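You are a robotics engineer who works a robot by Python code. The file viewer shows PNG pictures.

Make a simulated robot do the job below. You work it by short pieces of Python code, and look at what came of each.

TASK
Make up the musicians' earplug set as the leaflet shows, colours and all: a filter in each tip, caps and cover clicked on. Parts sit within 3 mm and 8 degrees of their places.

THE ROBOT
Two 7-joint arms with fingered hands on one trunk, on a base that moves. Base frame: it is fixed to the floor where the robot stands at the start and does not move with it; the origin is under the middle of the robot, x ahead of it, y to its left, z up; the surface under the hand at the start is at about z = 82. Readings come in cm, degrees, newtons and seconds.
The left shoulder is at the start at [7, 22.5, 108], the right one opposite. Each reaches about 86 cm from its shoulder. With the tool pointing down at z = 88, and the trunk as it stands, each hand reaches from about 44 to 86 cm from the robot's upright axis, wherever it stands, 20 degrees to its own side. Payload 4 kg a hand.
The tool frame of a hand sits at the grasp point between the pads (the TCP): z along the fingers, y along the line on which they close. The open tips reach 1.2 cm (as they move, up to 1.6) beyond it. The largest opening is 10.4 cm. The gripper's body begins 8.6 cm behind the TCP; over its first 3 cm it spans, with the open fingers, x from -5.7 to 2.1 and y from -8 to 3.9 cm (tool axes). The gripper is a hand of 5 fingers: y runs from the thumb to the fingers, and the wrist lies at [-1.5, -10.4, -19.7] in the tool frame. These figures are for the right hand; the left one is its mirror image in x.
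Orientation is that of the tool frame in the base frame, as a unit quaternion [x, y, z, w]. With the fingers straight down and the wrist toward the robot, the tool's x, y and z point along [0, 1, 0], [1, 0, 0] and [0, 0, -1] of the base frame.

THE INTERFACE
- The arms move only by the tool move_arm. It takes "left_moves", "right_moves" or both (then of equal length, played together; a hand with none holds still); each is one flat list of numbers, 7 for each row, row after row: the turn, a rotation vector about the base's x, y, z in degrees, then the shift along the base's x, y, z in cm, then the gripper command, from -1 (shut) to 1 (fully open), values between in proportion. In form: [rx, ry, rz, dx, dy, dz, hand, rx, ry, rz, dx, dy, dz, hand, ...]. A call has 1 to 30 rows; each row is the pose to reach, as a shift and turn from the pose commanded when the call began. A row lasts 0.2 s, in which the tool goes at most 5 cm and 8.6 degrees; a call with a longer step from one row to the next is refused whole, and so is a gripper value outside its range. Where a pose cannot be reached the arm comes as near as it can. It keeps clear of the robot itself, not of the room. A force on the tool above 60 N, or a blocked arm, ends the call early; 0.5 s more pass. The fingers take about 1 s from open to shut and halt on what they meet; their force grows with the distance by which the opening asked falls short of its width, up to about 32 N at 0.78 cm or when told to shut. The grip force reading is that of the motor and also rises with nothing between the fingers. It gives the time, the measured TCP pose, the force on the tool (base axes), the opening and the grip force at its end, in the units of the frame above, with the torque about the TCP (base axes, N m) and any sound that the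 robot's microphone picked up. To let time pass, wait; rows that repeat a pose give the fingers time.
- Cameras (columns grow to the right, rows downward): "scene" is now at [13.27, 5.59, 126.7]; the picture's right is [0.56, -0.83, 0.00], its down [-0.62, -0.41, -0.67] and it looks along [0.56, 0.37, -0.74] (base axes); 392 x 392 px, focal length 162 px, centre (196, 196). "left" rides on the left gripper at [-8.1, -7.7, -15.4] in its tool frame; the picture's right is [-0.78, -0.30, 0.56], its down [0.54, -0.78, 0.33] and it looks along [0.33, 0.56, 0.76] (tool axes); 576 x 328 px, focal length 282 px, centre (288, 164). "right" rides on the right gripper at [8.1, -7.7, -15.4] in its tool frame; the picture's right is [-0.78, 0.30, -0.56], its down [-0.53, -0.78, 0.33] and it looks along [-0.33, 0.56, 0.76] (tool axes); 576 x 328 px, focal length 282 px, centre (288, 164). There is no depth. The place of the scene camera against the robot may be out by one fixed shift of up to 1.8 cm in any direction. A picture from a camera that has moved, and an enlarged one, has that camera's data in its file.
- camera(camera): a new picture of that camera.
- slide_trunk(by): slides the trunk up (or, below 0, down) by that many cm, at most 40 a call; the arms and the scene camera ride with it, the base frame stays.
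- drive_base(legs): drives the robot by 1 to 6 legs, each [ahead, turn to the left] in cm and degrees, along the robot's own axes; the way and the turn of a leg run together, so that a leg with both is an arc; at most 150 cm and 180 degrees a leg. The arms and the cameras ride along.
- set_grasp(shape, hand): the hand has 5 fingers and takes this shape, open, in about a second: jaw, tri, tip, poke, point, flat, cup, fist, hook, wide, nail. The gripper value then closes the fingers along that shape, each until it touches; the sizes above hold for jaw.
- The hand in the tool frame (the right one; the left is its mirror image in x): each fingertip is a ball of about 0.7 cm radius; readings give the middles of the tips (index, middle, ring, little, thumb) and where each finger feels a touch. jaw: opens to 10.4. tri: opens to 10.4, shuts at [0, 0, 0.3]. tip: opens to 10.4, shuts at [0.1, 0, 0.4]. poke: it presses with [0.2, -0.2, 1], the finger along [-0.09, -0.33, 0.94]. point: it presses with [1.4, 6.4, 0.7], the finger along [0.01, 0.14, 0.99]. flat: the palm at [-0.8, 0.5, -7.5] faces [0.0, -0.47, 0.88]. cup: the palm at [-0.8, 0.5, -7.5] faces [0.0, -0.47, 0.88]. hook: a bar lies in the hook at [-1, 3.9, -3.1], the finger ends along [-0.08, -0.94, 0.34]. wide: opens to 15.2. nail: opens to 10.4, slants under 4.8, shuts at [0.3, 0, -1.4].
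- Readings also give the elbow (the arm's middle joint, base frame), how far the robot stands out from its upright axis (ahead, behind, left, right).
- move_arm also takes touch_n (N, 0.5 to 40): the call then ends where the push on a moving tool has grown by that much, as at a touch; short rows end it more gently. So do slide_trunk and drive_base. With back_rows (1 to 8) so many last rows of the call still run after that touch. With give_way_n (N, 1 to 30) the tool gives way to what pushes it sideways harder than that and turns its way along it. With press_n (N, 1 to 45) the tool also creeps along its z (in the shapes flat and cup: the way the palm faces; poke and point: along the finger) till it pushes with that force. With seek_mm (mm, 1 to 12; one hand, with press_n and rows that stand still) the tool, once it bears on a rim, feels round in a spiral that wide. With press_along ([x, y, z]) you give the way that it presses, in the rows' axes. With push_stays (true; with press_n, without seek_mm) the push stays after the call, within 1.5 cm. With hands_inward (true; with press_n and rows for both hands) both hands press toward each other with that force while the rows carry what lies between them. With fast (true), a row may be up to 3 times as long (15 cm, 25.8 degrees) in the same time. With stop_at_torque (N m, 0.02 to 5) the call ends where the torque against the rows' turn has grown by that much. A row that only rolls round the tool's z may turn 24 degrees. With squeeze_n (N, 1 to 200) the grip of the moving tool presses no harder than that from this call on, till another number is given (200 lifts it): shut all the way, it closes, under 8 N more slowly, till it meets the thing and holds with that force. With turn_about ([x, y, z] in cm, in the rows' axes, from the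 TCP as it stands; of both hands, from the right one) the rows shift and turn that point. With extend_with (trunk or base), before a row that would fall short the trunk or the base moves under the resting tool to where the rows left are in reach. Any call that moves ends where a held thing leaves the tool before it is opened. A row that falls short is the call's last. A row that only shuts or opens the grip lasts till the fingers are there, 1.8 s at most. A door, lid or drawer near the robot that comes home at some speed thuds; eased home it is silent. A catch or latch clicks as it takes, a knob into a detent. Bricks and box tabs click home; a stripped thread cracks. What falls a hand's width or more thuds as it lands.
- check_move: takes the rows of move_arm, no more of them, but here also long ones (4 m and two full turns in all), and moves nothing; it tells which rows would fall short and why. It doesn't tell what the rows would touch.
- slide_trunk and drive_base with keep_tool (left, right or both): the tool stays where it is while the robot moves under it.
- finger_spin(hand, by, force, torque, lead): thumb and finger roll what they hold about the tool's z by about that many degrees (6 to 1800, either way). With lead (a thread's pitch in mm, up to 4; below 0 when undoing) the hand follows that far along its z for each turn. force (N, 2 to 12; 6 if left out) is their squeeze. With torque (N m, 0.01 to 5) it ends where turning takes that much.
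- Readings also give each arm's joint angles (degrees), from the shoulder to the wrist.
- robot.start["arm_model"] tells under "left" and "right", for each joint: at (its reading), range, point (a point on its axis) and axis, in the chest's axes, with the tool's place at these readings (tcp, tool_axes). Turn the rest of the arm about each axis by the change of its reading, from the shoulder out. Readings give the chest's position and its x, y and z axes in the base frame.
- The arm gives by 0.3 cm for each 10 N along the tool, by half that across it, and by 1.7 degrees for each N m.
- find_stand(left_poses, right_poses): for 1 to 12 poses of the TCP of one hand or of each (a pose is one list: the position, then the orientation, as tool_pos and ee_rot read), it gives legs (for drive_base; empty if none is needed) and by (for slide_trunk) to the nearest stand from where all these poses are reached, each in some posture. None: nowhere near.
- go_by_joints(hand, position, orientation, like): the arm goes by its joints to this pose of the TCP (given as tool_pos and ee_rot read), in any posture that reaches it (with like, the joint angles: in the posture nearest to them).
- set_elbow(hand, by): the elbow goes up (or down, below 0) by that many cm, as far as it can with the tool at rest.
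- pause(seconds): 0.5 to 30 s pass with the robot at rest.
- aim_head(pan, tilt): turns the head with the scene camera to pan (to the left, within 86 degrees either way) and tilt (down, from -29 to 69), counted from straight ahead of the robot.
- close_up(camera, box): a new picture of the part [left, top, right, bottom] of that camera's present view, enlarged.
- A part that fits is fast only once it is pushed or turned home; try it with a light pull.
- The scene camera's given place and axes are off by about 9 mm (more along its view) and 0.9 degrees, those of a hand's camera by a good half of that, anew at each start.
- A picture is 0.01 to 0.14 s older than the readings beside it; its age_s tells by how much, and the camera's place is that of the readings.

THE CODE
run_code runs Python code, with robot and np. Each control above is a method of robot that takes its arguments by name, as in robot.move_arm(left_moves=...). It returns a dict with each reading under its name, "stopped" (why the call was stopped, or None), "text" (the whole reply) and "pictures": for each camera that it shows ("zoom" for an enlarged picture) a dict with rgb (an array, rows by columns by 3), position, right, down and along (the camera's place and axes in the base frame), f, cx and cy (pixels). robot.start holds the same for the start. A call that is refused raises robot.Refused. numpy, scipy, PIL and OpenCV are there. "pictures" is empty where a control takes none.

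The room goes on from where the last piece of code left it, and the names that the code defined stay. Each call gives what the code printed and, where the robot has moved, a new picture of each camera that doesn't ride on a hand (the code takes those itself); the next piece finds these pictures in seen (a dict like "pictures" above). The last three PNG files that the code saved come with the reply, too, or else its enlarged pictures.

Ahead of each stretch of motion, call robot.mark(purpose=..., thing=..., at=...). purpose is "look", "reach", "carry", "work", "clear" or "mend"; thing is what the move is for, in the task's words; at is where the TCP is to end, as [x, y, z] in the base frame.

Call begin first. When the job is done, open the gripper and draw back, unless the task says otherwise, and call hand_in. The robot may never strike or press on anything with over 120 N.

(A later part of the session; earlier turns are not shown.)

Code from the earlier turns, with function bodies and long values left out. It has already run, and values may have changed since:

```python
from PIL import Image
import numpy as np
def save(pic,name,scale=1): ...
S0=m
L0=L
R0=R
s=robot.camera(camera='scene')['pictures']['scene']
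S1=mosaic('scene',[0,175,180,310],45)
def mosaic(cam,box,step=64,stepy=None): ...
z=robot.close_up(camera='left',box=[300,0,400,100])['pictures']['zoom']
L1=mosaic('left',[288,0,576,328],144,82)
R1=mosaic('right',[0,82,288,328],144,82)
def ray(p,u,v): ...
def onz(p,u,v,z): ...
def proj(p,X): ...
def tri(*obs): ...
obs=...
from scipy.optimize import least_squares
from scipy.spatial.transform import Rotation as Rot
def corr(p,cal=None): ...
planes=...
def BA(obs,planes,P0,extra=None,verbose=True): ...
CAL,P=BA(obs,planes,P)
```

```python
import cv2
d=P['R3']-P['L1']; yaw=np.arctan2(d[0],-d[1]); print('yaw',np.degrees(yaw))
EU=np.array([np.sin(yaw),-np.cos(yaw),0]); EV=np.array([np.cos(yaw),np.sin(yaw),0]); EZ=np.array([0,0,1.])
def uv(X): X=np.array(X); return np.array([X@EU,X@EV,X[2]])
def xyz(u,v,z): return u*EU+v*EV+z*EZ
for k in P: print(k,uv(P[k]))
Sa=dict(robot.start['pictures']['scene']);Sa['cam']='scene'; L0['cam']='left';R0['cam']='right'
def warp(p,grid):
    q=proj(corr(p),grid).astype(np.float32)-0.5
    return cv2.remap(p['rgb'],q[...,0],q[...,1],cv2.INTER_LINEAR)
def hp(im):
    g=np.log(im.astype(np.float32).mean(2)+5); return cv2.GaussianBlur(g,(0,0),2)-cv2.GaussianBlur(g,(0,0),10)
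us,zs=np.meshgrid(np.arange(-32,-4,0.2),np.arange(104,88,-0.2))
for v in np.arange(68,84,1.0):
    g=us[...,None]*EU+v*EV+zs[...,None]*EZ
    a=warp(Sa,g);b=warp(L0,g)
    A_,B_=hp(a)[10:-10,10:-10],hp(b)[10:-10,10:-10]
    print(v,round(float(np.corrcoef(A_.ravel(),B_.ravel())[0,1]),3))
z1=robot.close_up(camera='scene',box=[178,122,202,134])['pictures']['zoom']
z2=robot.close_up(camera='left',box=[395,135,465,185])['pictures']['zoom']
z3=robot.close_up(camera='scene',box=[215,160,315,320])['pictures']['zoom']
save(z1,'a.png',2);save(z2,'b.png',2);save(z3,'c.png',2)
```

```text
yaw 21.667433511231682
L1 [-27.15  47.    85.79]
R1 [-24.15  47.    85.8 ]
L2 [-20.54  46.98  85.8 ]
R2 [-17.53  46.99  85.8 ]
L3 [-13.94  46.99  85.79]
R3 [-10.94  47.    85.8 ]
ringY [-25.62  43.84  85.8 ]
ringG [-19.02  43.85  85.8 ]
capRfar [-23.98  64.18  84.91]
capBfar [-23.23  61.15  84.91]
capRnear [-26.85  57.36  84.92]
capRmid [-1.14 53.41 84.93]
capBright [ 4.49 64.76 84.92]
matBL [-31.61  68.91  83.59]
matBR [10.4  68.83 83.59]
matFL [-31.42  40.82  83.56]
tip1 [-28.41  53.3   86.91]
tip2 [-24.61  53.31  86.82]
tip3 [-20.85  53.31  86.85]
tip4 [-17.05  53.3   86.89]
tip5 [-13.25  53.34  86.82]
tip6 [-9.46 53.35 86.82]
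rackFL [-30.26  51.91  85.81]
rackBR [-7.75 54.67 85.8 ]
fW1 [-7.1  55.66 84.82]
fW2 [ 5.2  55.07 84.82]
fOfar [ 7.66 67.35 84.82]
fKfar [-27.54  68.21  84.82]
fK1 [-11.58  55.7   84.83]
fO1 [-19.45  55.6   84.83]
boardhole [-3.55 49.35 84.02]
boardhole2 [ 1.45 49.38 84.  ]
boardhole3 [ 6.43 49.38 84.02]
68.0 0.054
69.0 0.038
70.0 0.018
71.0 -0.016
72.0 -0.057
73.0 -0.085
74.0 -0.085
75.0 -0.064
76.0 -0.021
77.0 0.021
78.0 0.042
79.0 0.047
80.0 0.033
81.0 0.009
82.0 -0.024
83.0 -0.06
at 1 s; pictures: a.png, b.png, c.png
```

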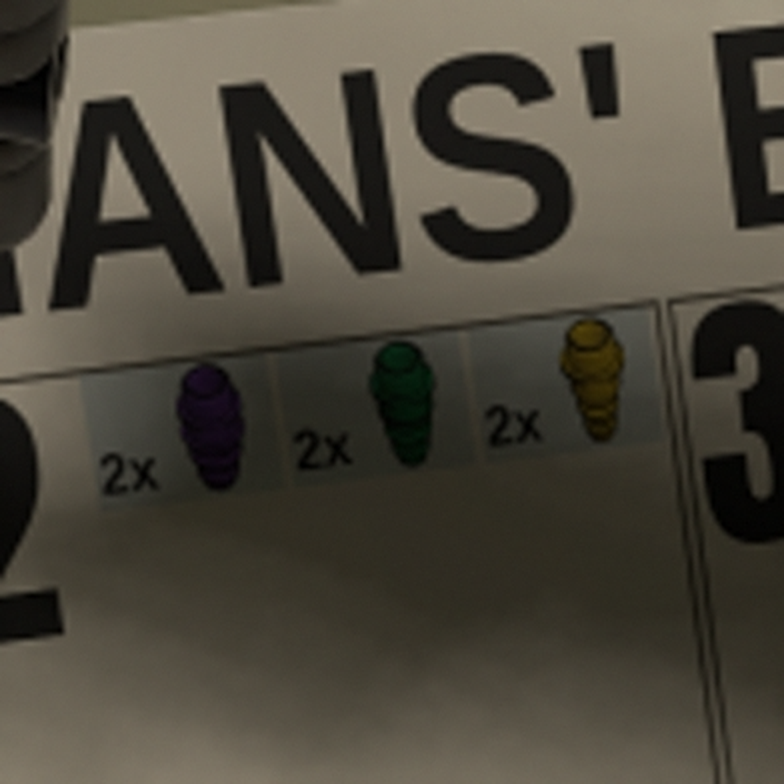

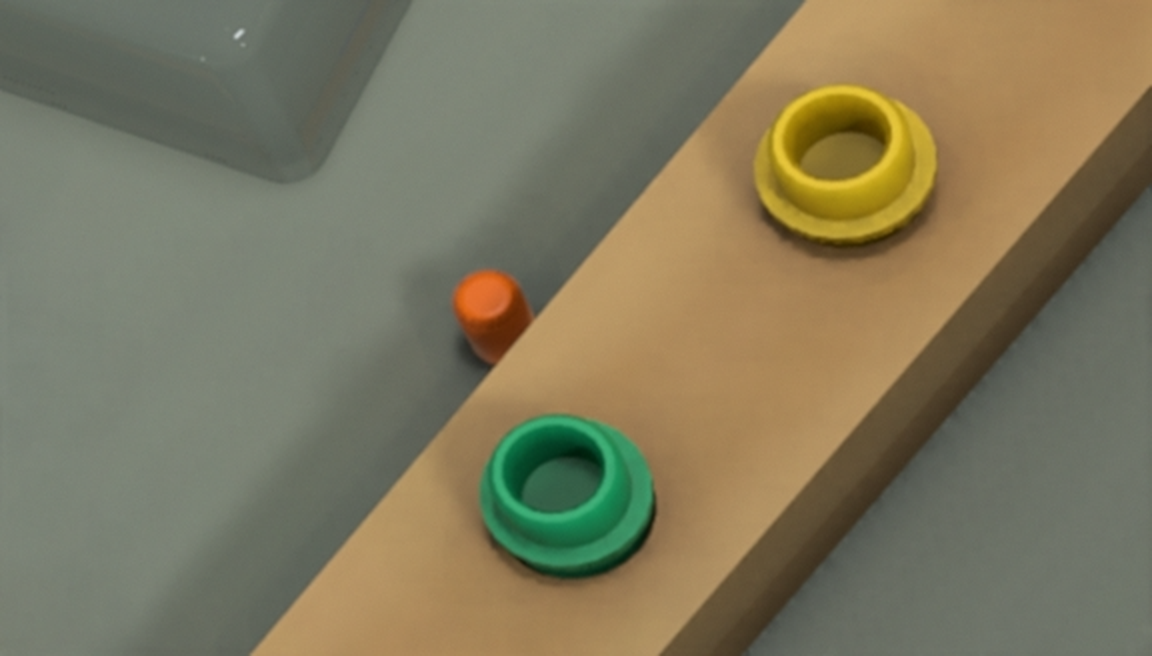

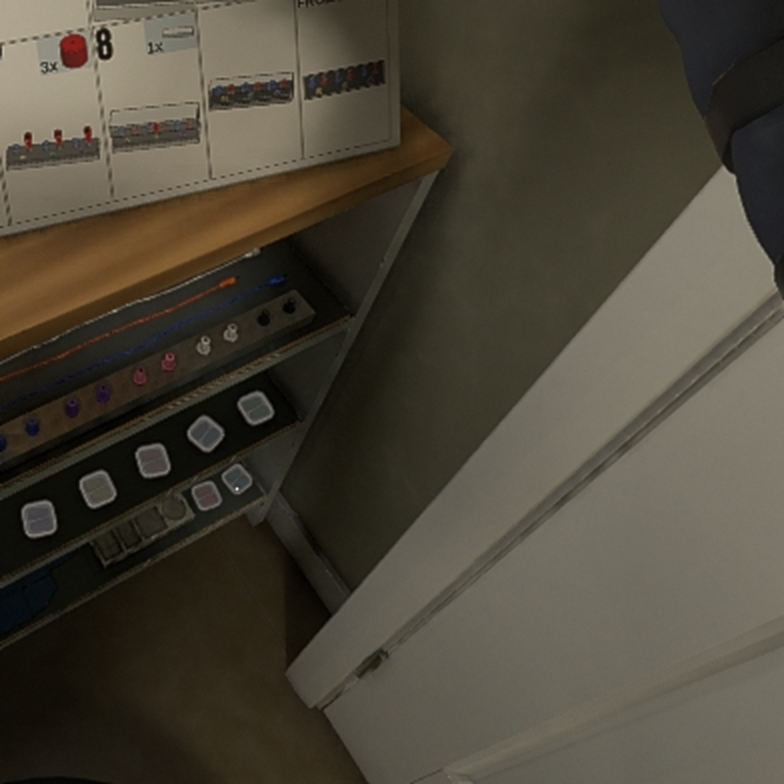

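```python
s['cam']='scene'
# right wall's floor line and the corner line in the present scene picture
cs=corr(s)
def z3p(u,v): return 215+100/2-160/2+u/784*160, 160+v/784*160
print(z3['cx'],z3['cy'],z3['f'])
z3['cam']='scene'
for q in ((268,522),(332,612)): print('skirting foot',uv(onz(corr(z3),q[0]/2,q[1]/2,0)))
print('bench corner',uv(onz(corr(z3),451/2,152/2,83.0)))
for q in ((270,2),(264,60)):
    o,d=ray(cs,*q); print(uv(o),uv(d), uv(d)[1]/uv(d)[0])
def en(im):
    g=np.log(im.astype(np.float32).mean(2)+5); g=cv2.GaussianBlur(g,(0,0),1.5)-cv2.GaussianBlur(g,(0,0),14)
    return np.clip(128+g*2500,0,255).astype(np.uint8)
out=np.zeros((720,1152),np.uint8); out[:328,:576]=en(L0['rgb']); out[:328,576:]=en(R0['rgb']); out[328:,:392]=en(Sa['rgb']); out[328:,400:792]=en(s['rgb'])
Image.fromarray(out).save('a.png')
```

```text
26.9 88.2 395.7
skirting foot [58.44 40.79  0.  ]
skirting foot [58.79 26.07 -0.  ]
bench corner [56.26 39.98 83.  ]
[  5.96  13.01 127.94] [0.68 0.73 0.08] 1.0635087057631654
[  5.96  13.01 127.94] [ 0.7   0.71 -0.09] 1.0069143510017156
at 1 s; pictures: a.png
```

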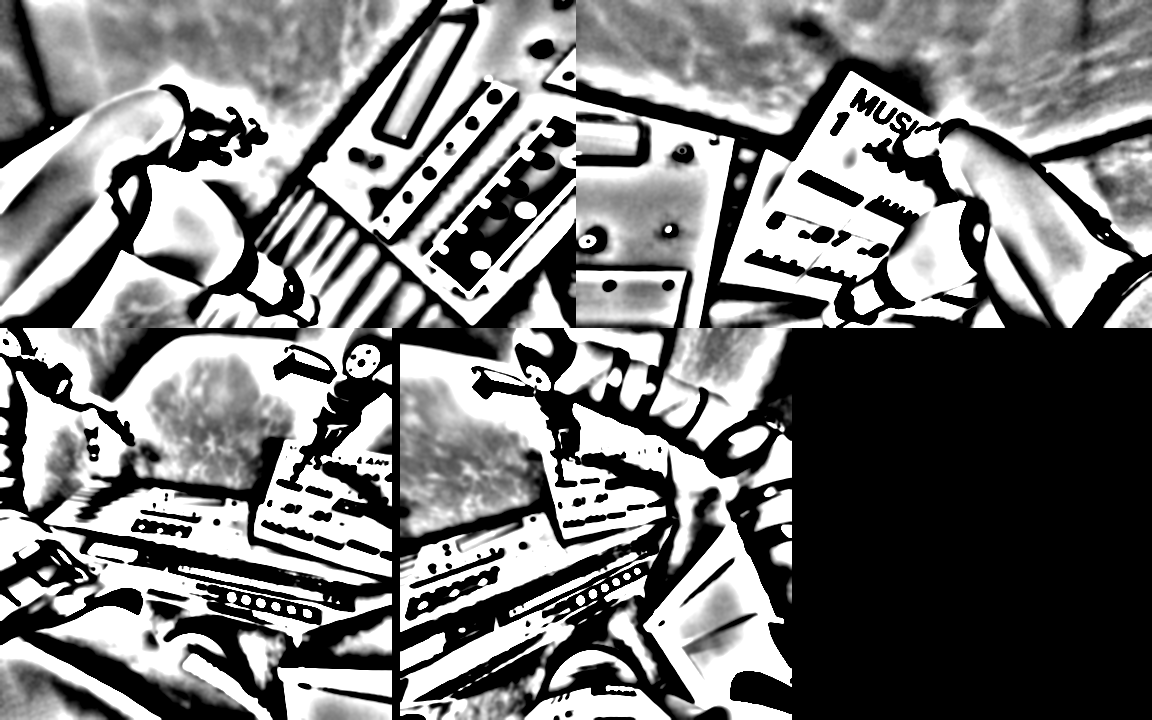

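```python
zc=robot.close_up(camera='scene',box=[240,0,300,60])['pictures']['zoom']; zc['cam']='scene'; save(zc,'a.png',2)
zr=robot.close_up(camera='right',box=[450,100,576,172])['pictures']['zoom']; zr['cam']='right'; save(zr,'b.png',2)
for q in ((576,123),(460,159.5)):
    o,d=ray(corr(R0),*q); print(uv(o),uv(d), uv(d)[1]/uv(d)[0])
for q in ((0,40),(890,265)): print('bench back edge',uv(onz(corr(R1),*q,83.0)))
def Rtool(yawb,tilt=0):
    # yawb: direction of tool y against +v (deg, to the left); tilt: about tool y
    a=yaw+np.radians(yawb); y=np.array([np.cos(a),np.sin(a),0]); z=np.array([0,0,-1.]); x=np.cross(y,z)
    return Rot.from_matrix(np.stack([x,y,z],1))*Rot.from_rotvec([0,np.radians(tilt),0])
ST=dict(robot.start)
def chk(hand,pos,R):
    R0_=Rot.from_quat(ST[hand+'_ee_rot']); rv=np.degrees((R*R0_.inv()).as_rotvec()); d=np.array(pos)-ST[hand+'_tool_pos']
    r=robot.check_move(**{hand+'_moves':[float(x) for x in list(rv)+list(d)+[0]]}); return r['text']
for yb in (0,-45,-90):
    for k in ('L1','R3','fKfar','fOfar'):
        print(yb,k,chk('left',[P[k][0],P[k][1],85],Rtool(yb)))
```

```text
[  5.53  48.95 123.71] [ 0.93  0.36 -0.1 ] 0.38374964123995464
[  5.53  48.95 123.71] [ 0.87  0.34 -0.36] 0.392465323676462
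bench back edge [-7.11 70.15 83.  ]
bench back edge [20.08 70.   83.  ]
0 L1 every row is in reach
left fingertips at the last pose, as now bent (base frame): [[39.3, 44.2, 84.8], [38.8, 45.8, 84.7], [38.2, 47.4, 85.1], [37.4, 48.7, 87.0], [28.2, 40.4, 84.9]]
0 R3 left hand would fall short: row 1 (row 1: joint 4 at its end (1 is at the shoulder); short by 8.9 cm and 6.0 degrees; the last pose is in reach with the trunk moved by 5.0 cm; with extend_with the robot looks for a place from which the rows are in reach)
left fingertips at the last pose, as now bent (base frame): [[45.3, 29.1, 84.8], [44.8, 30.7, 84.7], [44.2, 32.3, 85.1], [43.4, 33.6, 87.0], [34.2, 25.4, 84.9]]
0 fKfar every row is in reach
left fingertips at the last pose, as now bent (base frame): [[58.9, 52.4, 84.8], [58.3, 54.0, 84.7], [57.8, 55.6, 85.1], [57.0, 56.9, 87.0], [47.8, 48.6, 84.9]]
0 fOfar left hand would fall short: row 1 (row 1: joint 1, 2 at its end (1 is at the shoulder); short by 3.7 cm and 2.0 degrees; another posture of the arm reaches the last pose; with extend_with the robot looks for a place from which the rows are in reach)
left fingertips at the last pose, as now bent (base frame): [[71.1, 19.3, 84.8], [70.5, 20.9, 84.7], [70.0, 22.6, 85.1], [69.2, 23.9, 87.0], [60.0, 15.6, 84.9]]
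-45 L1 every row is in reach
left fingertips at the last pose, as now bent (base frame): [[38.8, 39.7, 84.8], [39.5, 41.2, 84.7], [40.3, 42.8, 85.1], [40.6, 44.3, 87.0], [28.3, 45.0, 84.9]]
-45 R3 every row is in reach
left fingertips at the last pose, as now bent (base frame): [[44.7, 24.7, 84.8], [45.5, 26.2, 84.7], [46.3, 27.7, 85.1], [46.6, 29.2, 87.0], [34.3, 29.9, 84.9]]
-45 fKfar every row is in reach
left fingertips at the last pose, as now bent (base frame): [[58.3, 47.9, 84.8], [59.1, 49.4, 84.7], [59.9, 51.0, 85.1], [60.2, 52.4, 87.0], [47.8, 53.1, 84.9]]
-45 fOfar every row is in reach
left fingertips at the last pose, as now bent (base frame): [[70.5, 14.9, 84.8], [71.3, 16.4, 84.7], [72.1, 17.9, 85.1], [72.4, 19.4, 87.0], [60.0, 20.1, 84.9]]
-90 L1 every row is in reach
left fingertips at the last pose, as now bent (base frame): [[35.3, 37.0, 84.8], [36.9, 37.5, 84.7], [38.5, 38.0, 85.1], [39.8, 38.9, 87.0], [31.5, 48.1, 84.9]]
-90 R3 every row is in reach
left fingertips at the last pose, as now bent (base frame): [[41.2, 21.9, 84.8], [42.9, 22.4, 84.7], [44.5, 23.0, 85.1], [45.8, 23.8, 87.0], [37.5, 33.0, 84.9]]
-90 fKfar every row is in reach
left fingertips at the last pose, as now bent (base frame): [[54.8, 45.2, 84.8], [56.4, 45.7, 84.7], [58.1, 46.2, 85.1], [59.3, 47.1, 87.0], [51.1, 56.3, 84.9]]
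-90 fOfar left hand would fall short: row 1 (row 1: joint 1, 2 at its end (1 is at the shoulder); short by 2.9 cm and 4.0 degrees; another posture of the arm reaches the last pose; with extend_with the robot looks for a place from which the rows are in reach)
left fingertips at the last pose, as now bent (base frame): [[67.0, 12.1, 84.8], [68.6, 12.7, 84.7], [70.3, 13.2, 85.1], [71.5, 14.0, 87.0], [63.3, 23.3, 84.9]]
at 1 s; pictures: scene, a.png, b.png
```

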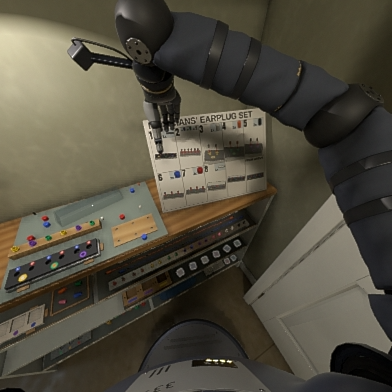

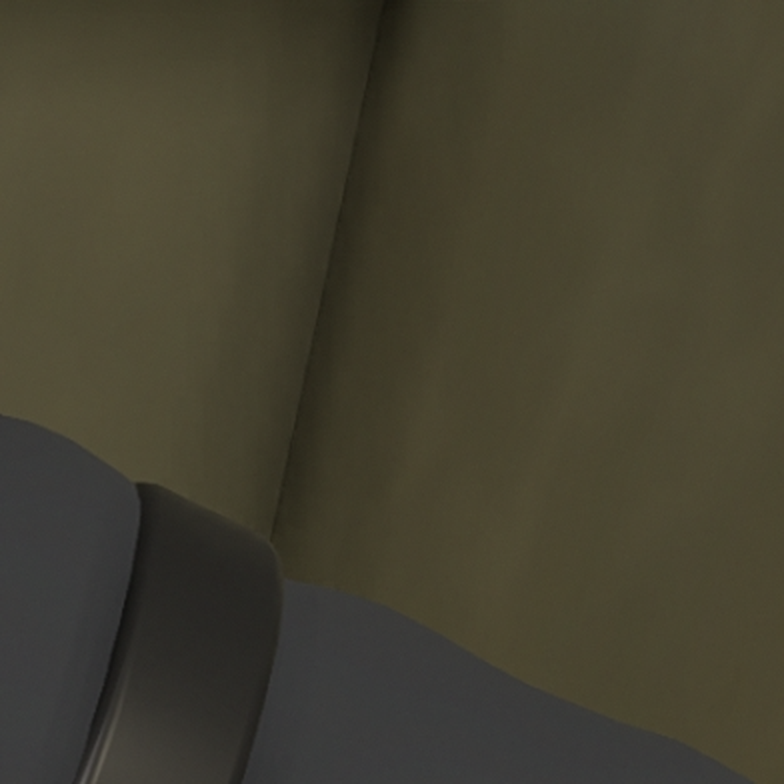

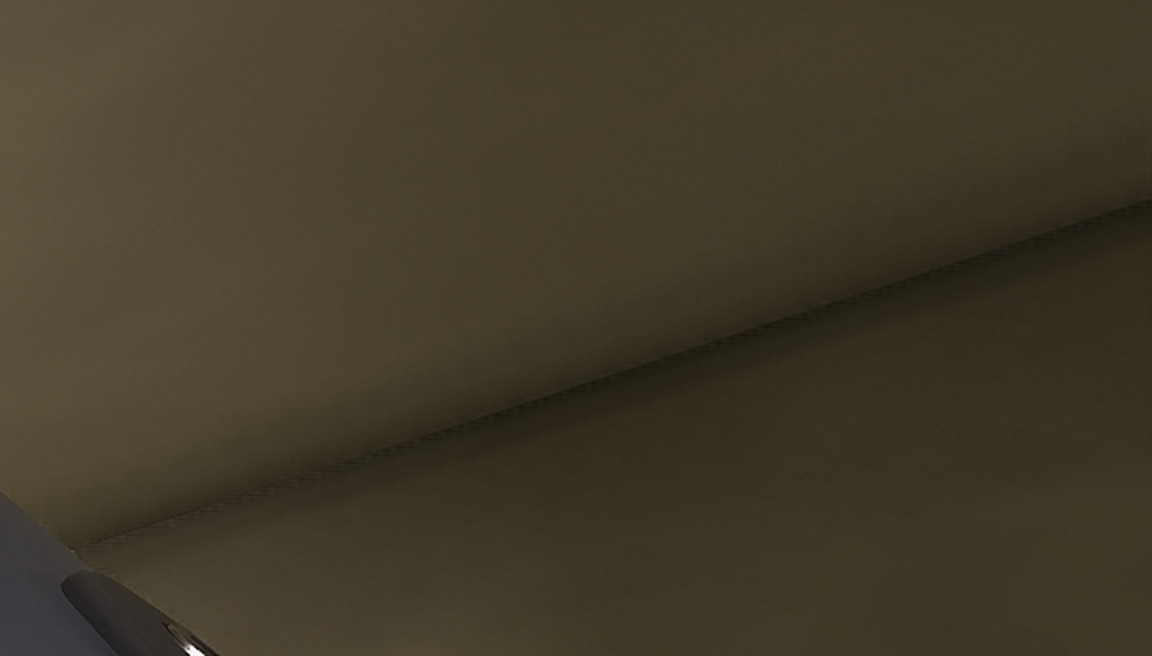

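```python
def upd(r):
    for k,v in r.items():
        if k not in('pictures','text'): ST[k]=v
    return r
def brief(r,h='left'):
    print('t',r['time'],'stop',r['stopped'],'uvz',uv(r[h+'_tool_pos']),'F',r[h+'_force'],'M',r[h+'_moment'],'w',r[h+'_grip_width'],'g',r[h+'_grasp_force'])
    known=('time','_tool_pos','_ee_rot','_force','_moment','_grip_width','_shape','_fingertips','_joint angles','_elbow','trunk travel','robot x','stands out','chest','head pan')
    for l in r['text'].split('\n'):
        if not any(l.split(':')[0].endswith(k) or l.startswith(k) for k in known): print('   ',l)
robot.mark(purpose='reach',thing='yellow tip',at=[float(x) for x in P['tip1']])
r=upd(robot.aim_head(pan=42,tilt=50))
r=upd(robot.set_grasp(shape='tip',hand='left')); print(r['text'])
S2=mosaic('scene',[40,60,160,180],60); S2['cam']='scene'; save(S2,'a.png')
q=robot.camera(camera='left')['pictures']['left']; save(q,'b.png',2)
```

```text
time: 3.9
left_tool_pos: [36.52, 48.86, 107.28]
left_ee_rot: [0.706, 0.708, -0.001, 0.001]
left_force: [-0.1, -0.1, 0.7]
left_moment: [0.02, -0.03, 0.0]
left_grip_width: 10.3
left_grasp_force: 0.0
left_shape: tip
left_fingertips: [[-0.13, 5.8, 0.28], [0.93, -0.39, -4.22], [2.47, -0.72, -5.16], [3.73, -0.88, -5.63], [0.01, -5.94, 0.17]]
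left_joint angles: [1.9, 76.6, 51.0, 112.7, 85.5, -108.0, 12.8]
left_elbow: [8.57, 55.11, 101.57]
right_tool_pos: [55.0, 4.6, 107.64]
right_ee_rot: [0.708, 0.707, 0.0, 0.0]
right_force: [-0.7, -0.4, 0.4]
right_moment: [0.06, -0.02, -0.01]
right_grip_width: 10.37
right_grasp_force: 0.0
right_shape: jaw
right_fingertips: [[0.55, 5.83, 0.29], [-1.12, 5.85, 0.39], [-2.81, 5.81, 0.06], [-4.28, 5.67, -1.84], [-0.07, -5.88, 0.18]]
right_joint angles: [106.0, 9.0, -75.4, 86.4, -111.7, 99.2, -107.0]
right_elbow: [38.61, -25.72, 117.47]
trunk travel left (down, up): [-57.5, 36.5]
robot x, y, heading: [0.18, 0.2, -0.1]
stands out: [62.6, 27.0, 61.3, 32.4]
chest position: [-0.01, -0.09, 108.03]
chest axes: [[1.0, 0.0, -0.0001], [0.0, 1.0, -0.0002], [0.0001, 0.0002, 1.0]]
head pan, tilt: [42.0, 49.9]
at 4 s; pictures: scene, a.png, b.png
```

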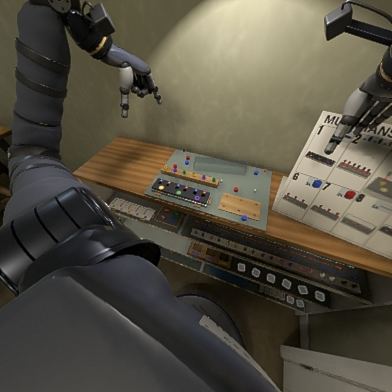

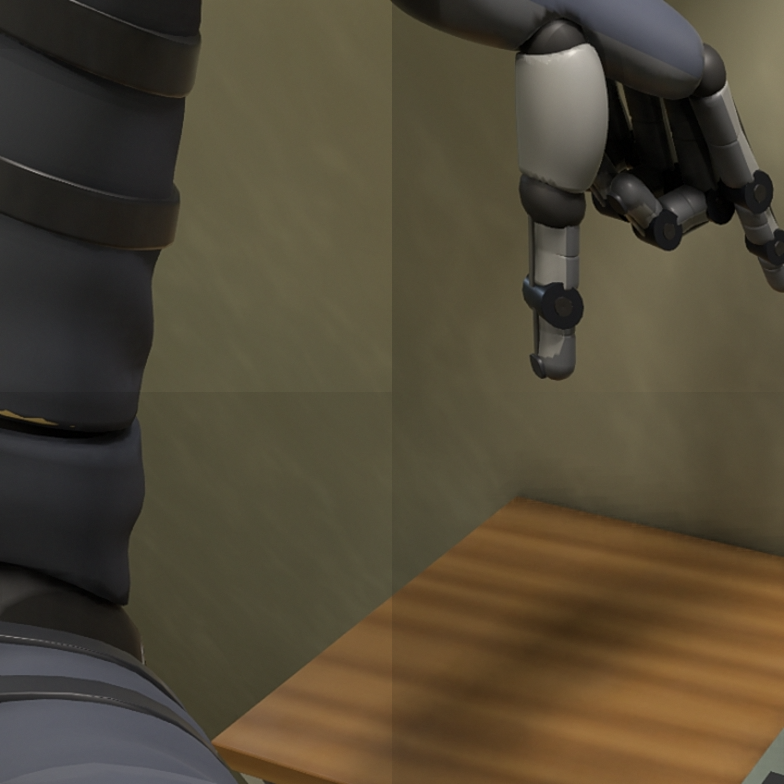

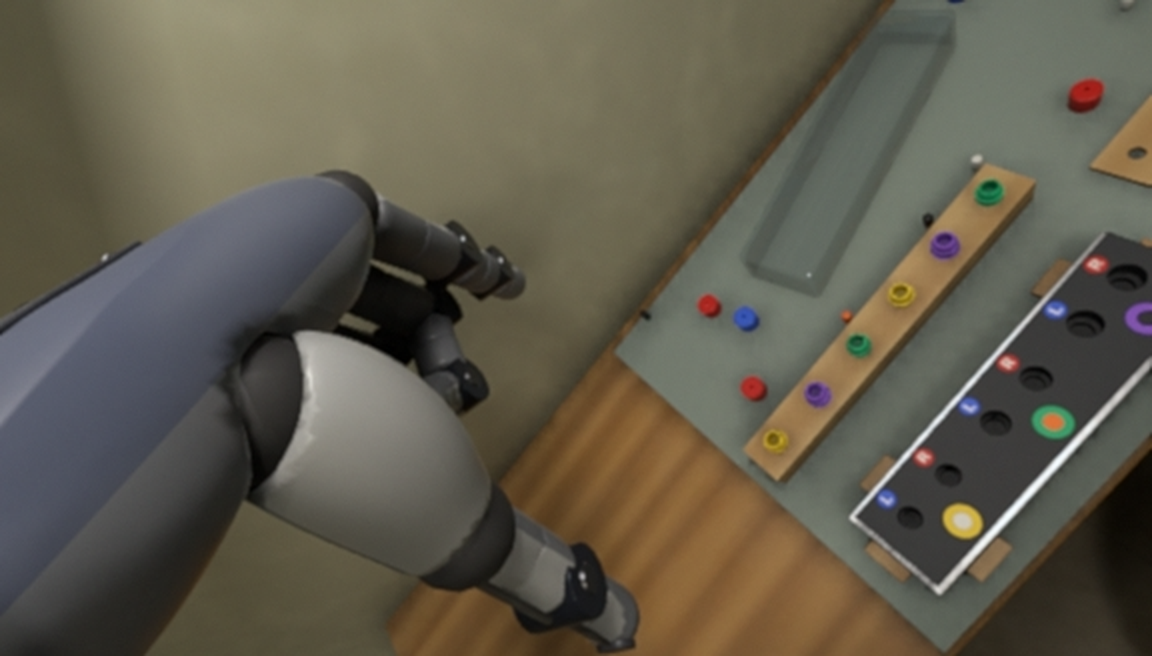

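```python
CMD={'pos':np.array(ST['left_tool_pos'],float),'R':Rot.from_quat(ST['left_ee_rot']),'w':10.4}
def gv(w): return float(np.clip(2*w/10.4-1,-1,1))
def row(pos,R,w):
    return [float(x) for x in list(np.degrees((R*CMD['R'].inv()).as_rotvec()))+list(np.array(pos)-CMD['pos'])]+[gv(w)]
def chkseq(poses):
    rows=[]
    for pos,R in poses: rows+=row(pos,R,2)
    t=robot.check_move(left_moves=rows)['text']; return t.split('left fingertips')[0]
R65=Rtool(-65)
print(chkseq([(xyz(-28.4,53.3,92),R65),(xyz(-28.4,53.3,86.5),R65),(xyz(-27.1,45.5,91),R65),(xyz(-27.1,45.5,86.5),R65),(xyz(-9.4,53.3,86.5),R65),(xyz(-10.9,45.5,91),R65),(xyz(-10.9,45.5,86.5),R65)]))
for t in (-20,20): print(t, uv(Rtool(-90,t).apply([0,0,-1])))
for k in ('fW1','fW2','fO1','fK1','capRmid','capBright','capBfar','capRfar','capRnear'):
    print(k,chkseq([(xyz(-10.9,45.5,91),R65),(P[k]+[0,0,6],Rtool(-80)),(P[k],Rtool(-80))]))
for k in ('fOfar','fKfar'):
    for t in (25,35): print(k,t,chkseq([(xyz(-10.9,45.5,91),R65),(P[k]+[0,0,6],Rtool(-90,t)),(P[k],Rtool(-90,t))]))
for t in (25,35): print('place',t,chkseq([(xyz(-10.9,45.5,91),R65),(xyz(-10.9,45.5,87.5),Rtool(-90,t)),(xyz(-20,45.5,87.5),Rtool(-90,t))]))
print('front cap',uv(onz(corr(S0),877,607,84.92)))
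print('bfront',chkseq([(xyz(-10.9,45.5,91),R65),(xyz(3,42,90),Rtool(-65)),(xyz(3,42,84.5),Rtool(-65))]))
```

```text
every row is in reach

-20 [0.   0.34 0.94]
20 [-0.   -0.34  0.94]
fW1 every row is in reach

fW2 every row is in reach

fO1 every row is in reach

fK1 every row is in reach

capRmid every row is in reach

capBright every row is in reach

capBfar every row is in reach

capRfar every row is in reach

capRnear every row is in reach

fOfar 25 every row is in reach

fOfar 35 every row is in reach

fKfar 25 every row is in reach

fKfar 35 every row is in reach

place 25 every row is in reach

place 35 left hand would fall short: row 2, 3 (row 2: joint 4 at its end (1 is at the shoulder); short by 1.6 cm and 20.0 degrees; another posture of the arm reaches the last pose; with extend_with the robot looks for a place from which the rows are in reach)

front cap [ 3.56 42.51 84.92]
bfront every row is in reach
at 4 s; pictures: scene
```

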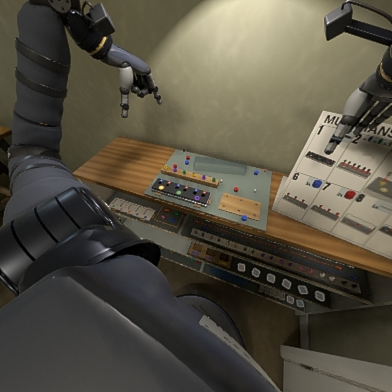

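```python
from scipy.spatial.transform import Slerp
from scipy.interpolate import PchipInterpolator
def plan(wps,R=None,w=None,step=3.2,rstep=6.5,n=None,rspan=(0,1),wspan=(0,1),smooth=1.2):
    """rows through the waypoints (base frame), corners rounded, eased at both ends"""
    R=CMD['R'] if R is None else R; w=CMD['w'] if w is None else w
    pts=np.array([CMD['pos']]+[np.array(p,float) for p in wps])
    seg=np.linalg.norm(np.diff(pts,axis=0),axis=1); s=np.r_[0,np.cumsum(np.maximum(seg,1e-6))]
    ss=np.linspace(0,s[-1],400); C=np.stack([np.interp(ss,s,pts[:,i]) for i in range(3)],1)
    if len(pts)>2 and smooth>0:
        k=max(1,int(smooth/(s[-1]/400))); k=min(k,150)
        pad=np.vstack([2*C[0]-C[k:0:-1],C,2*C[-1]-C[-2:-k-2:-1]]); ker=np.ones(2*k+1)/(2*k+1)
        C=np.stack([np.convolve(pad[:,i],ker,'valid') for i in range(3)],1)
    ang=np.degrees((R*CMD['R'].inv()).magnitude())
    if n is None: n=int(np.clip(np.ceil(max(1.3*s[-1]/step+1,1.3*ang/rstep/(rspan[1]-rspan[0]),abs(w-CMD['w'])/2.0)),1,30))
    sl=Slerp([0,1],Rot.concatenate([CMD['R'],R])); rows=[];poses=[]
    for i in range(1,n+1):
        t=i/n; e=0.4*t+0.6*(3*t*t-2*t**3)
        p=np.array([np.interp(e*399,np.arange(400),C[:,j]) for j in range(3)])
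        fr=np.clip((e-rspan[0])/(rspan[1]-rspan[0]),0,1); fw=np.clip((e-wspan[0])/(wspan[1]-wspan[0]),0,1)
        Ri=sl(fr); wi=CMD['w']+(w-CMD['w'])*fw
        rows+=row(p,Ri,wi); poses.append((p,Ri,wi))
    return rows,poses
def run(rows,poses,show=True,check=True,**kw):
    if check:
        t=robot.check_move(left_moves=rows)['text']
        if 'every row is in reach' not in t: raise RuntimeError(t)
    r=upd(robot.move_arm(left_moves=rows,**kw))
    CMD['pos'],CMD['R'],CMD['w']=np.array(poses[-1][0]),poses[-1][1],poses[-1][2]
    if r['stopped'] or 'press_n' in kw:
        CMD['pos']=np.array(r['left_tool_pos'],float)
    if show: brief(r)
    return r
def go(wps,R=None,w=None,kw={},**pk):
    return run(*plan(wps,R,w,**pk),**kw)
def cam(c='left'):
    p=robot.camera(camera=c)['pictures'][c]; p['cam']=c; return p
def zoom(c,box):
    p=robot.close_up(camera=c,box=[float(b) for b in box])['pictures']['zoom']; p['cam']=c; return p
def zat(base,X,mag=6):
    u,v=proj(corr(base),X); H,W=base['rgb'].shape[:2]; hw,hh=W/mag/2,H/mag/2
    u=np.clip(u,hw,W-hw); v=np.clip(v,hh,H-hh)
    return zoom(base['cam'],[u-hw,v-hh,u+hw,v+hh])
robot.mark(purpose='reach',thing='yellow tip',at=[float(x) for x in P['tip1']])
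r=go([P['tip1']+[0,0,5]],R65,2.2)
print(r['text'])
A=cam(); save(A,'a.png',2)
sc=cam('scene'); z=zat(sc,P['tip1']+[0,0,4],4); save(z,'b.png',2)
```

```text
t 6.2 stop None uvz [-28.42  53.4   92.  ] F [-0.4, -0.5, -0.1] M [-0.02, -0.01, -0.01] w 2.35 g 0.0
    left joints allow a turn about the tool's z of: [70.0, -110.0]
time: 6.2
left_tool_pos: [39.13, 46.13, 92.0]
left_ee_rot: [0.919, 0.393, 0.001, 0.002]
left_force: [-0.4, -0.5, -0.1]
left_moment: [-0.02, -0.01, -0.01]
left_grip_width: 2.35
left_grasp_force: 0.0
left_shape: tip
left_fingertips: [[-0.25, 1.27, 0.22], [0.9, -0.41, -4.79], [2.54, -0.73, -5.69], [3.58, -0.79, -6.27], [-0.11, -1.18, 0.11]]
left_joint angles: [-2.0, 60.4, 37.9, 107.7, 92.0, -100.1, -34.1]
left_elbow: [8.04, 52.02, 92.35]
right_tool_pos: [55.02, 4.63, 107.63]
right_ee_rot: [0.708, 0.707, 0.0, 0.0]
right_force: [0.0, 0.1, 0.5]
right_moment: [0.01, 0.0, 0.02]
right_grip_width: 10.37
right_grasp_force: 0.1
right_shape: jaw
right_fingertips: [[0.55, 5.83, 0.29], [-1.12, 5.85, 0.39], [-2.81, 5.81, 0.06], [-4.28, 5.67, -1.84], [-0.07, -5.88, 0.18]]
right_joint angles: [106.0, 8.9, -75.4, 86.3, -111.7, 99.1, -107.0]
right_elbow: [38.61, -25.72, 117.47]
left joints allow a turn about the tool's z of: [70.0, -110.0]
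trunk travel left (down, up): [-57.5, 36.5]
robot x, y, heading: [0.18, 0.2, -0.1]
stands out: [62.6, 27.0, 59.9, 32.4]
chest position: [-0.01, -0.08, 108.03]
chest axes: [[1.0, 0.0, -0.0001], [0.0, 1.0, -0.0002], [0.0001, 0.0002, 1.0]]
head pan, tilt: [42.0, 49.9]
at 6 s; pictures: scene, a.png, b.png
```

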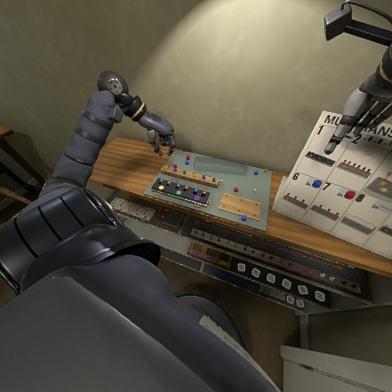

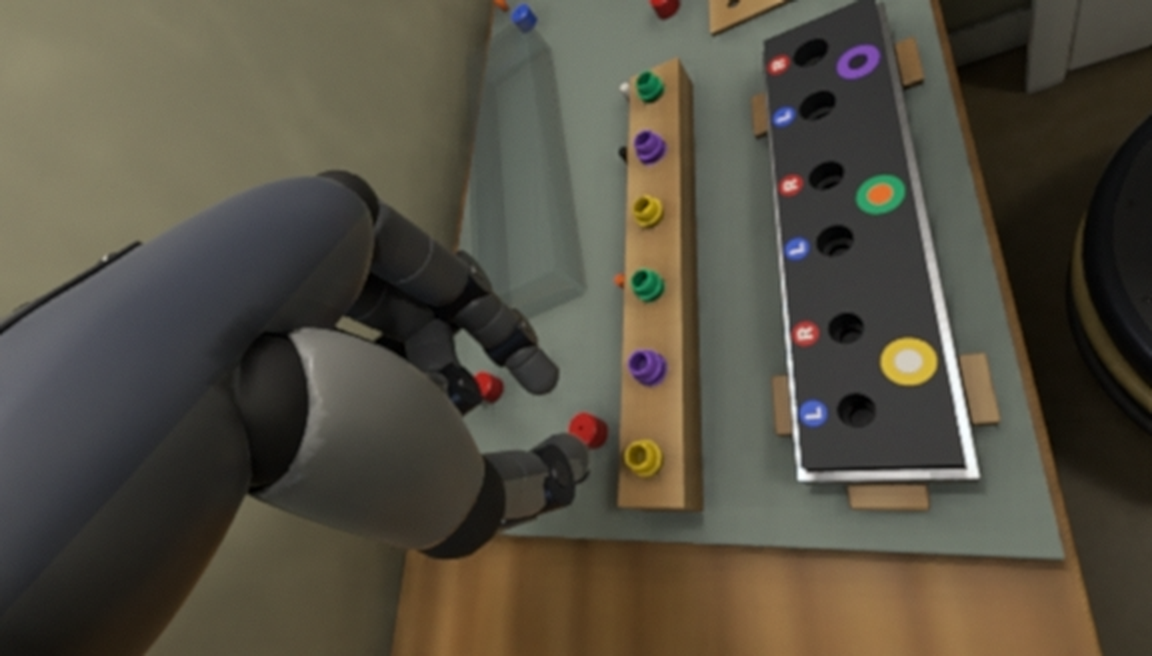

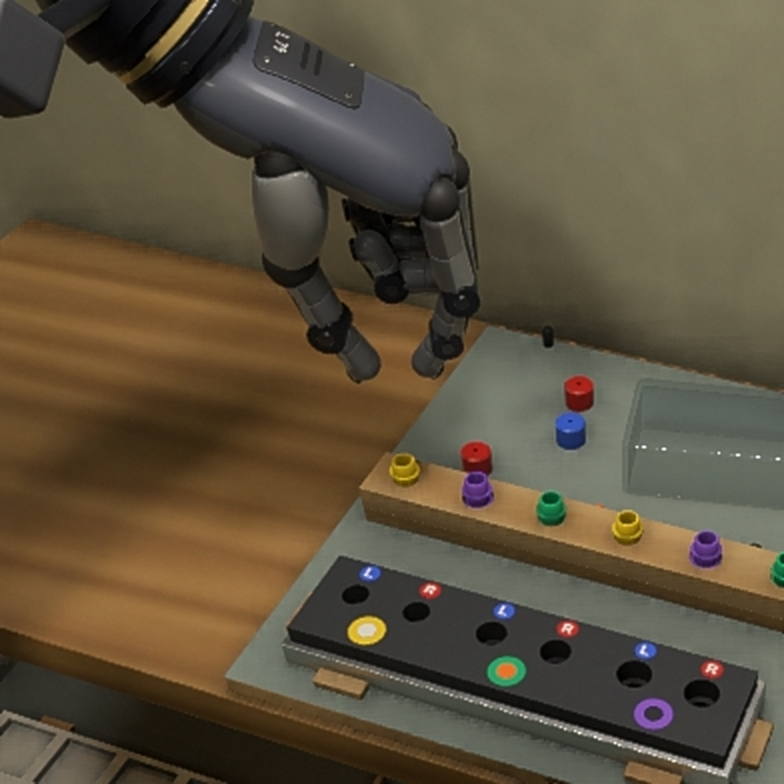

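```python
r=robot.camera(camera='left'); print(r['text'])
z=zoom('left',[225,165,345,255]); save(z,'a.png',2); ZA=z; print(z['f'],z['cx'],z['cy'])
z=zat(sc,P['tip1']+[0,0,4.5],8); save(z,'b.png',2); ZS=z
A1=mosaic('left',[240,0,528,246],144,82); A1['cam']='left'; save(A1,'c.png')
```

```text
taken
1029.7 298.9 -3.6
at 6 s; pictures: a.png, b.png, c.png
```

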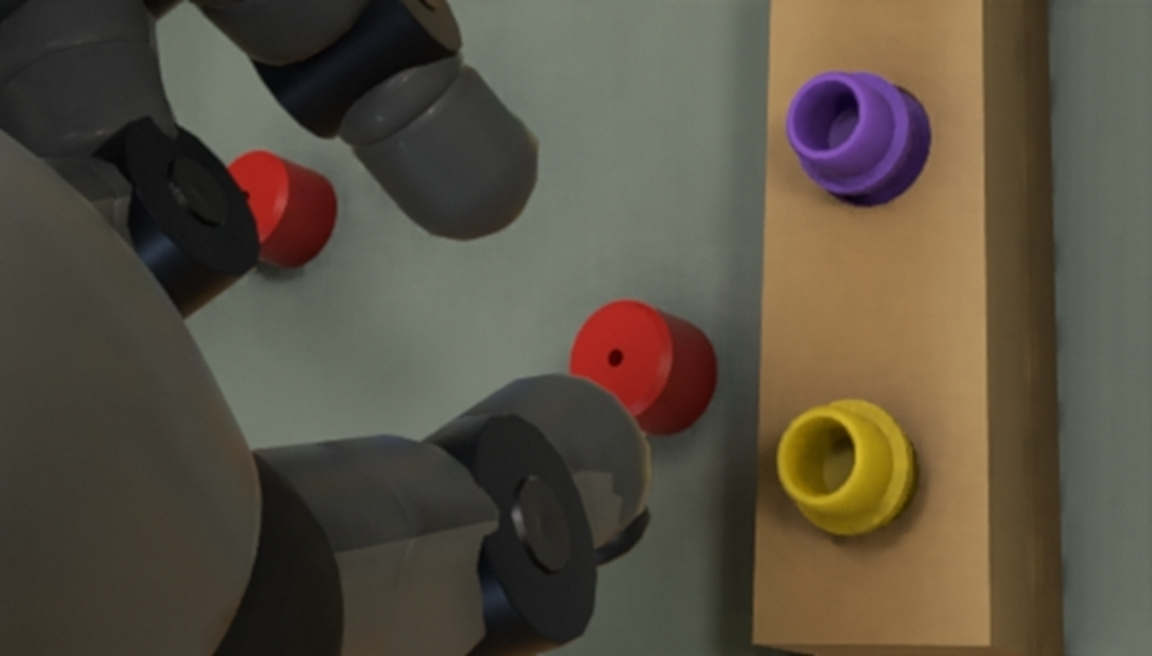

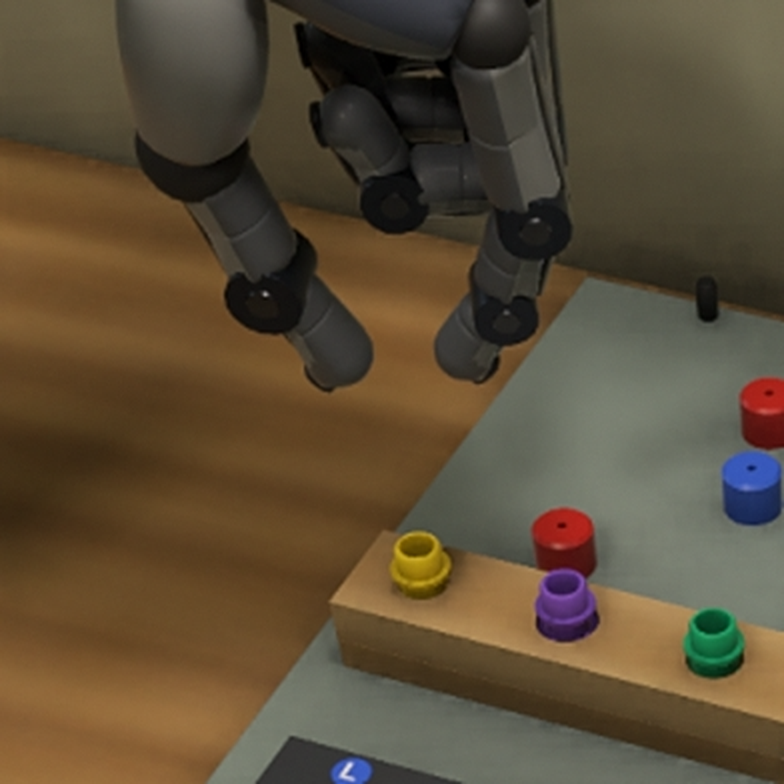

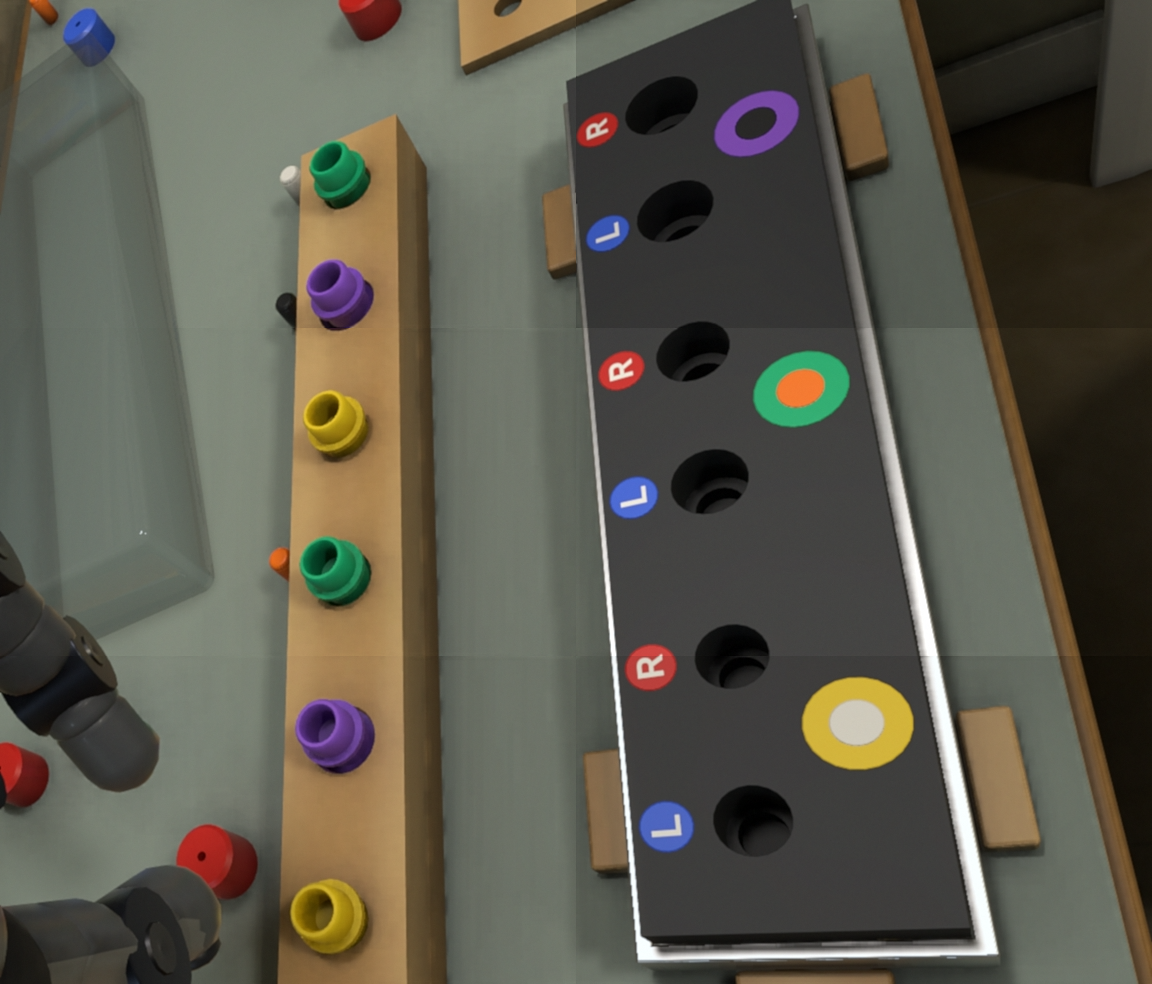

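```python
print(r.keys())
c=robot.check_move(left_moves=[0,0,0,0,0,0,gv(2.2)]); print(c)
Rt=Rot.from_quat(ST['left_ee_rot']); Tp=np.array(ST['left_tool_pos'])
for nm,(a,b) in {'index':((465,166),(467,348)),'thumb':((565,460),(340,354))}.items():
    X,e=tri((corr(ZA),a[0]/2,a[1]/2),(corr(ZS),b[0]/2,b[1]/2)); print(nm,X,Rt.inv().apply(X-Tp),e)
    o,d=ray(ZA,a[0]/2,a[1]/2); o=Rt.inv().apply(o-Tp); d=Rt.inv().apply(d); print('  raw ray at z=.2',o+d*(0.2-o[2])/d[2], o)
```

```text
dict_keys(['stopped', 'text', 'taken', 'pictures'])
{'stopped': None, 'text': 'every row is in reach\nleft fingertips at the last pose, as now bent (base frame): [[39.8, 45.1, 91.8], [39.4, 47.0, 96.8], [40.3, 48.4, 97.7], [41.0, 49.3, 98.3], [38.2, 46.9, 91.9]]', 'every row is in reach': '', 'left fingertips at the last pose, as now bent (base frame)': [[39.8, 45.1, 91.8], [39.4, 47.0, 96.8], [40.3, 48.4, 97.7], [41.0, 49.3, 98.3], [38.2, 46.9, 91.9]], 'pictures': {}}
index [40.14 44.62 92.61] [-0.4   1.78 -0.61] [0.08, 0.08]
  raw ray at z=.2 [0.61 2.9  0.2 ] [ -8.29  -7.65 -15.44]
thumb [38.13 46.64 92.47] [-0.33 -1.07 -0.48] [0.16, 0.16]
  raw ray at z=.2 [ 0.54 -0.41  0.2 ] [ -8.29  -7.65 -15.44]
at 6 s; pictures: scene
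```

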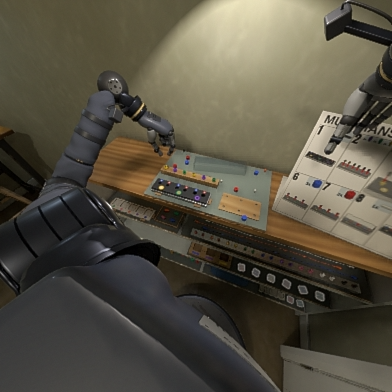

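```python
r=upd(robot.pause(seconds=0.5)); 
for k in ('left_tool_pos','left_ee_rot','left_grip_width','left_fingertips','left_joint angles'): print(k,r[k])
print(r['text'][-400:])
B=cam(); print(B['position'],A['position'],ZA['position'],B['along'],A['along'])
z=zoom('left',[225,165,345,255]); save(z,'a.png',2)
print(Rot.from_quat(robot.start['left_ee_rot']).inv().apply(L0['position']-robot.start['left_tool_pos']))
```

```text
left_tool_pos [39.16, 46.16, 91.96]
left_ee_rot [0.919, 0.394, 0.0, 0.001]
left_grip_width 1.93
left_fingertips [[0.05, 1.71, 0.38], [0.86, -0.42, -4.72], [2.45, -0.73, -5.64], [3.62, -0.83, -6.15], [-0.02, -1.9, 0.35]]
left_joint angles [-2.1, 60.4, 37.9, 107.7, 91.9, -100.0, -34.1]
-1.84], [-0.07, -5.88, 0.18]]
right_joint angles: [106.0, 8.9, -75.4, 86.3, -111.7, 99.1, -107.0]
right_elbow: [38.61, -25.72, 117.47]
trunk travel left (down, up): [-57.5, 36.5]
robot x, y, heading: [0.18, 0.2, -0.1]
stands out: [62.6, 27.0, 59.9, 32.4]
chest position: [-0.01, -0.09, 108.03]
chest axes: [[1.0, 0.0, -0.0001], [0.0, 1.0, -0.0002], [0.0001, 0.0002, 1.0]]
head pan, tilt: [42.0, 49.9]
[ 27.85  45.48 107.36] [ 27.82  45.47 107.4 ] [ 27.82  45.47 107.4 ] [ 0.63 -0.14 -0.76] [ 0.63 -0.14 -0.76]
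[ -8.18  -7.6  -15.5 ]
at 7 s; pictures: scene, a.png
```

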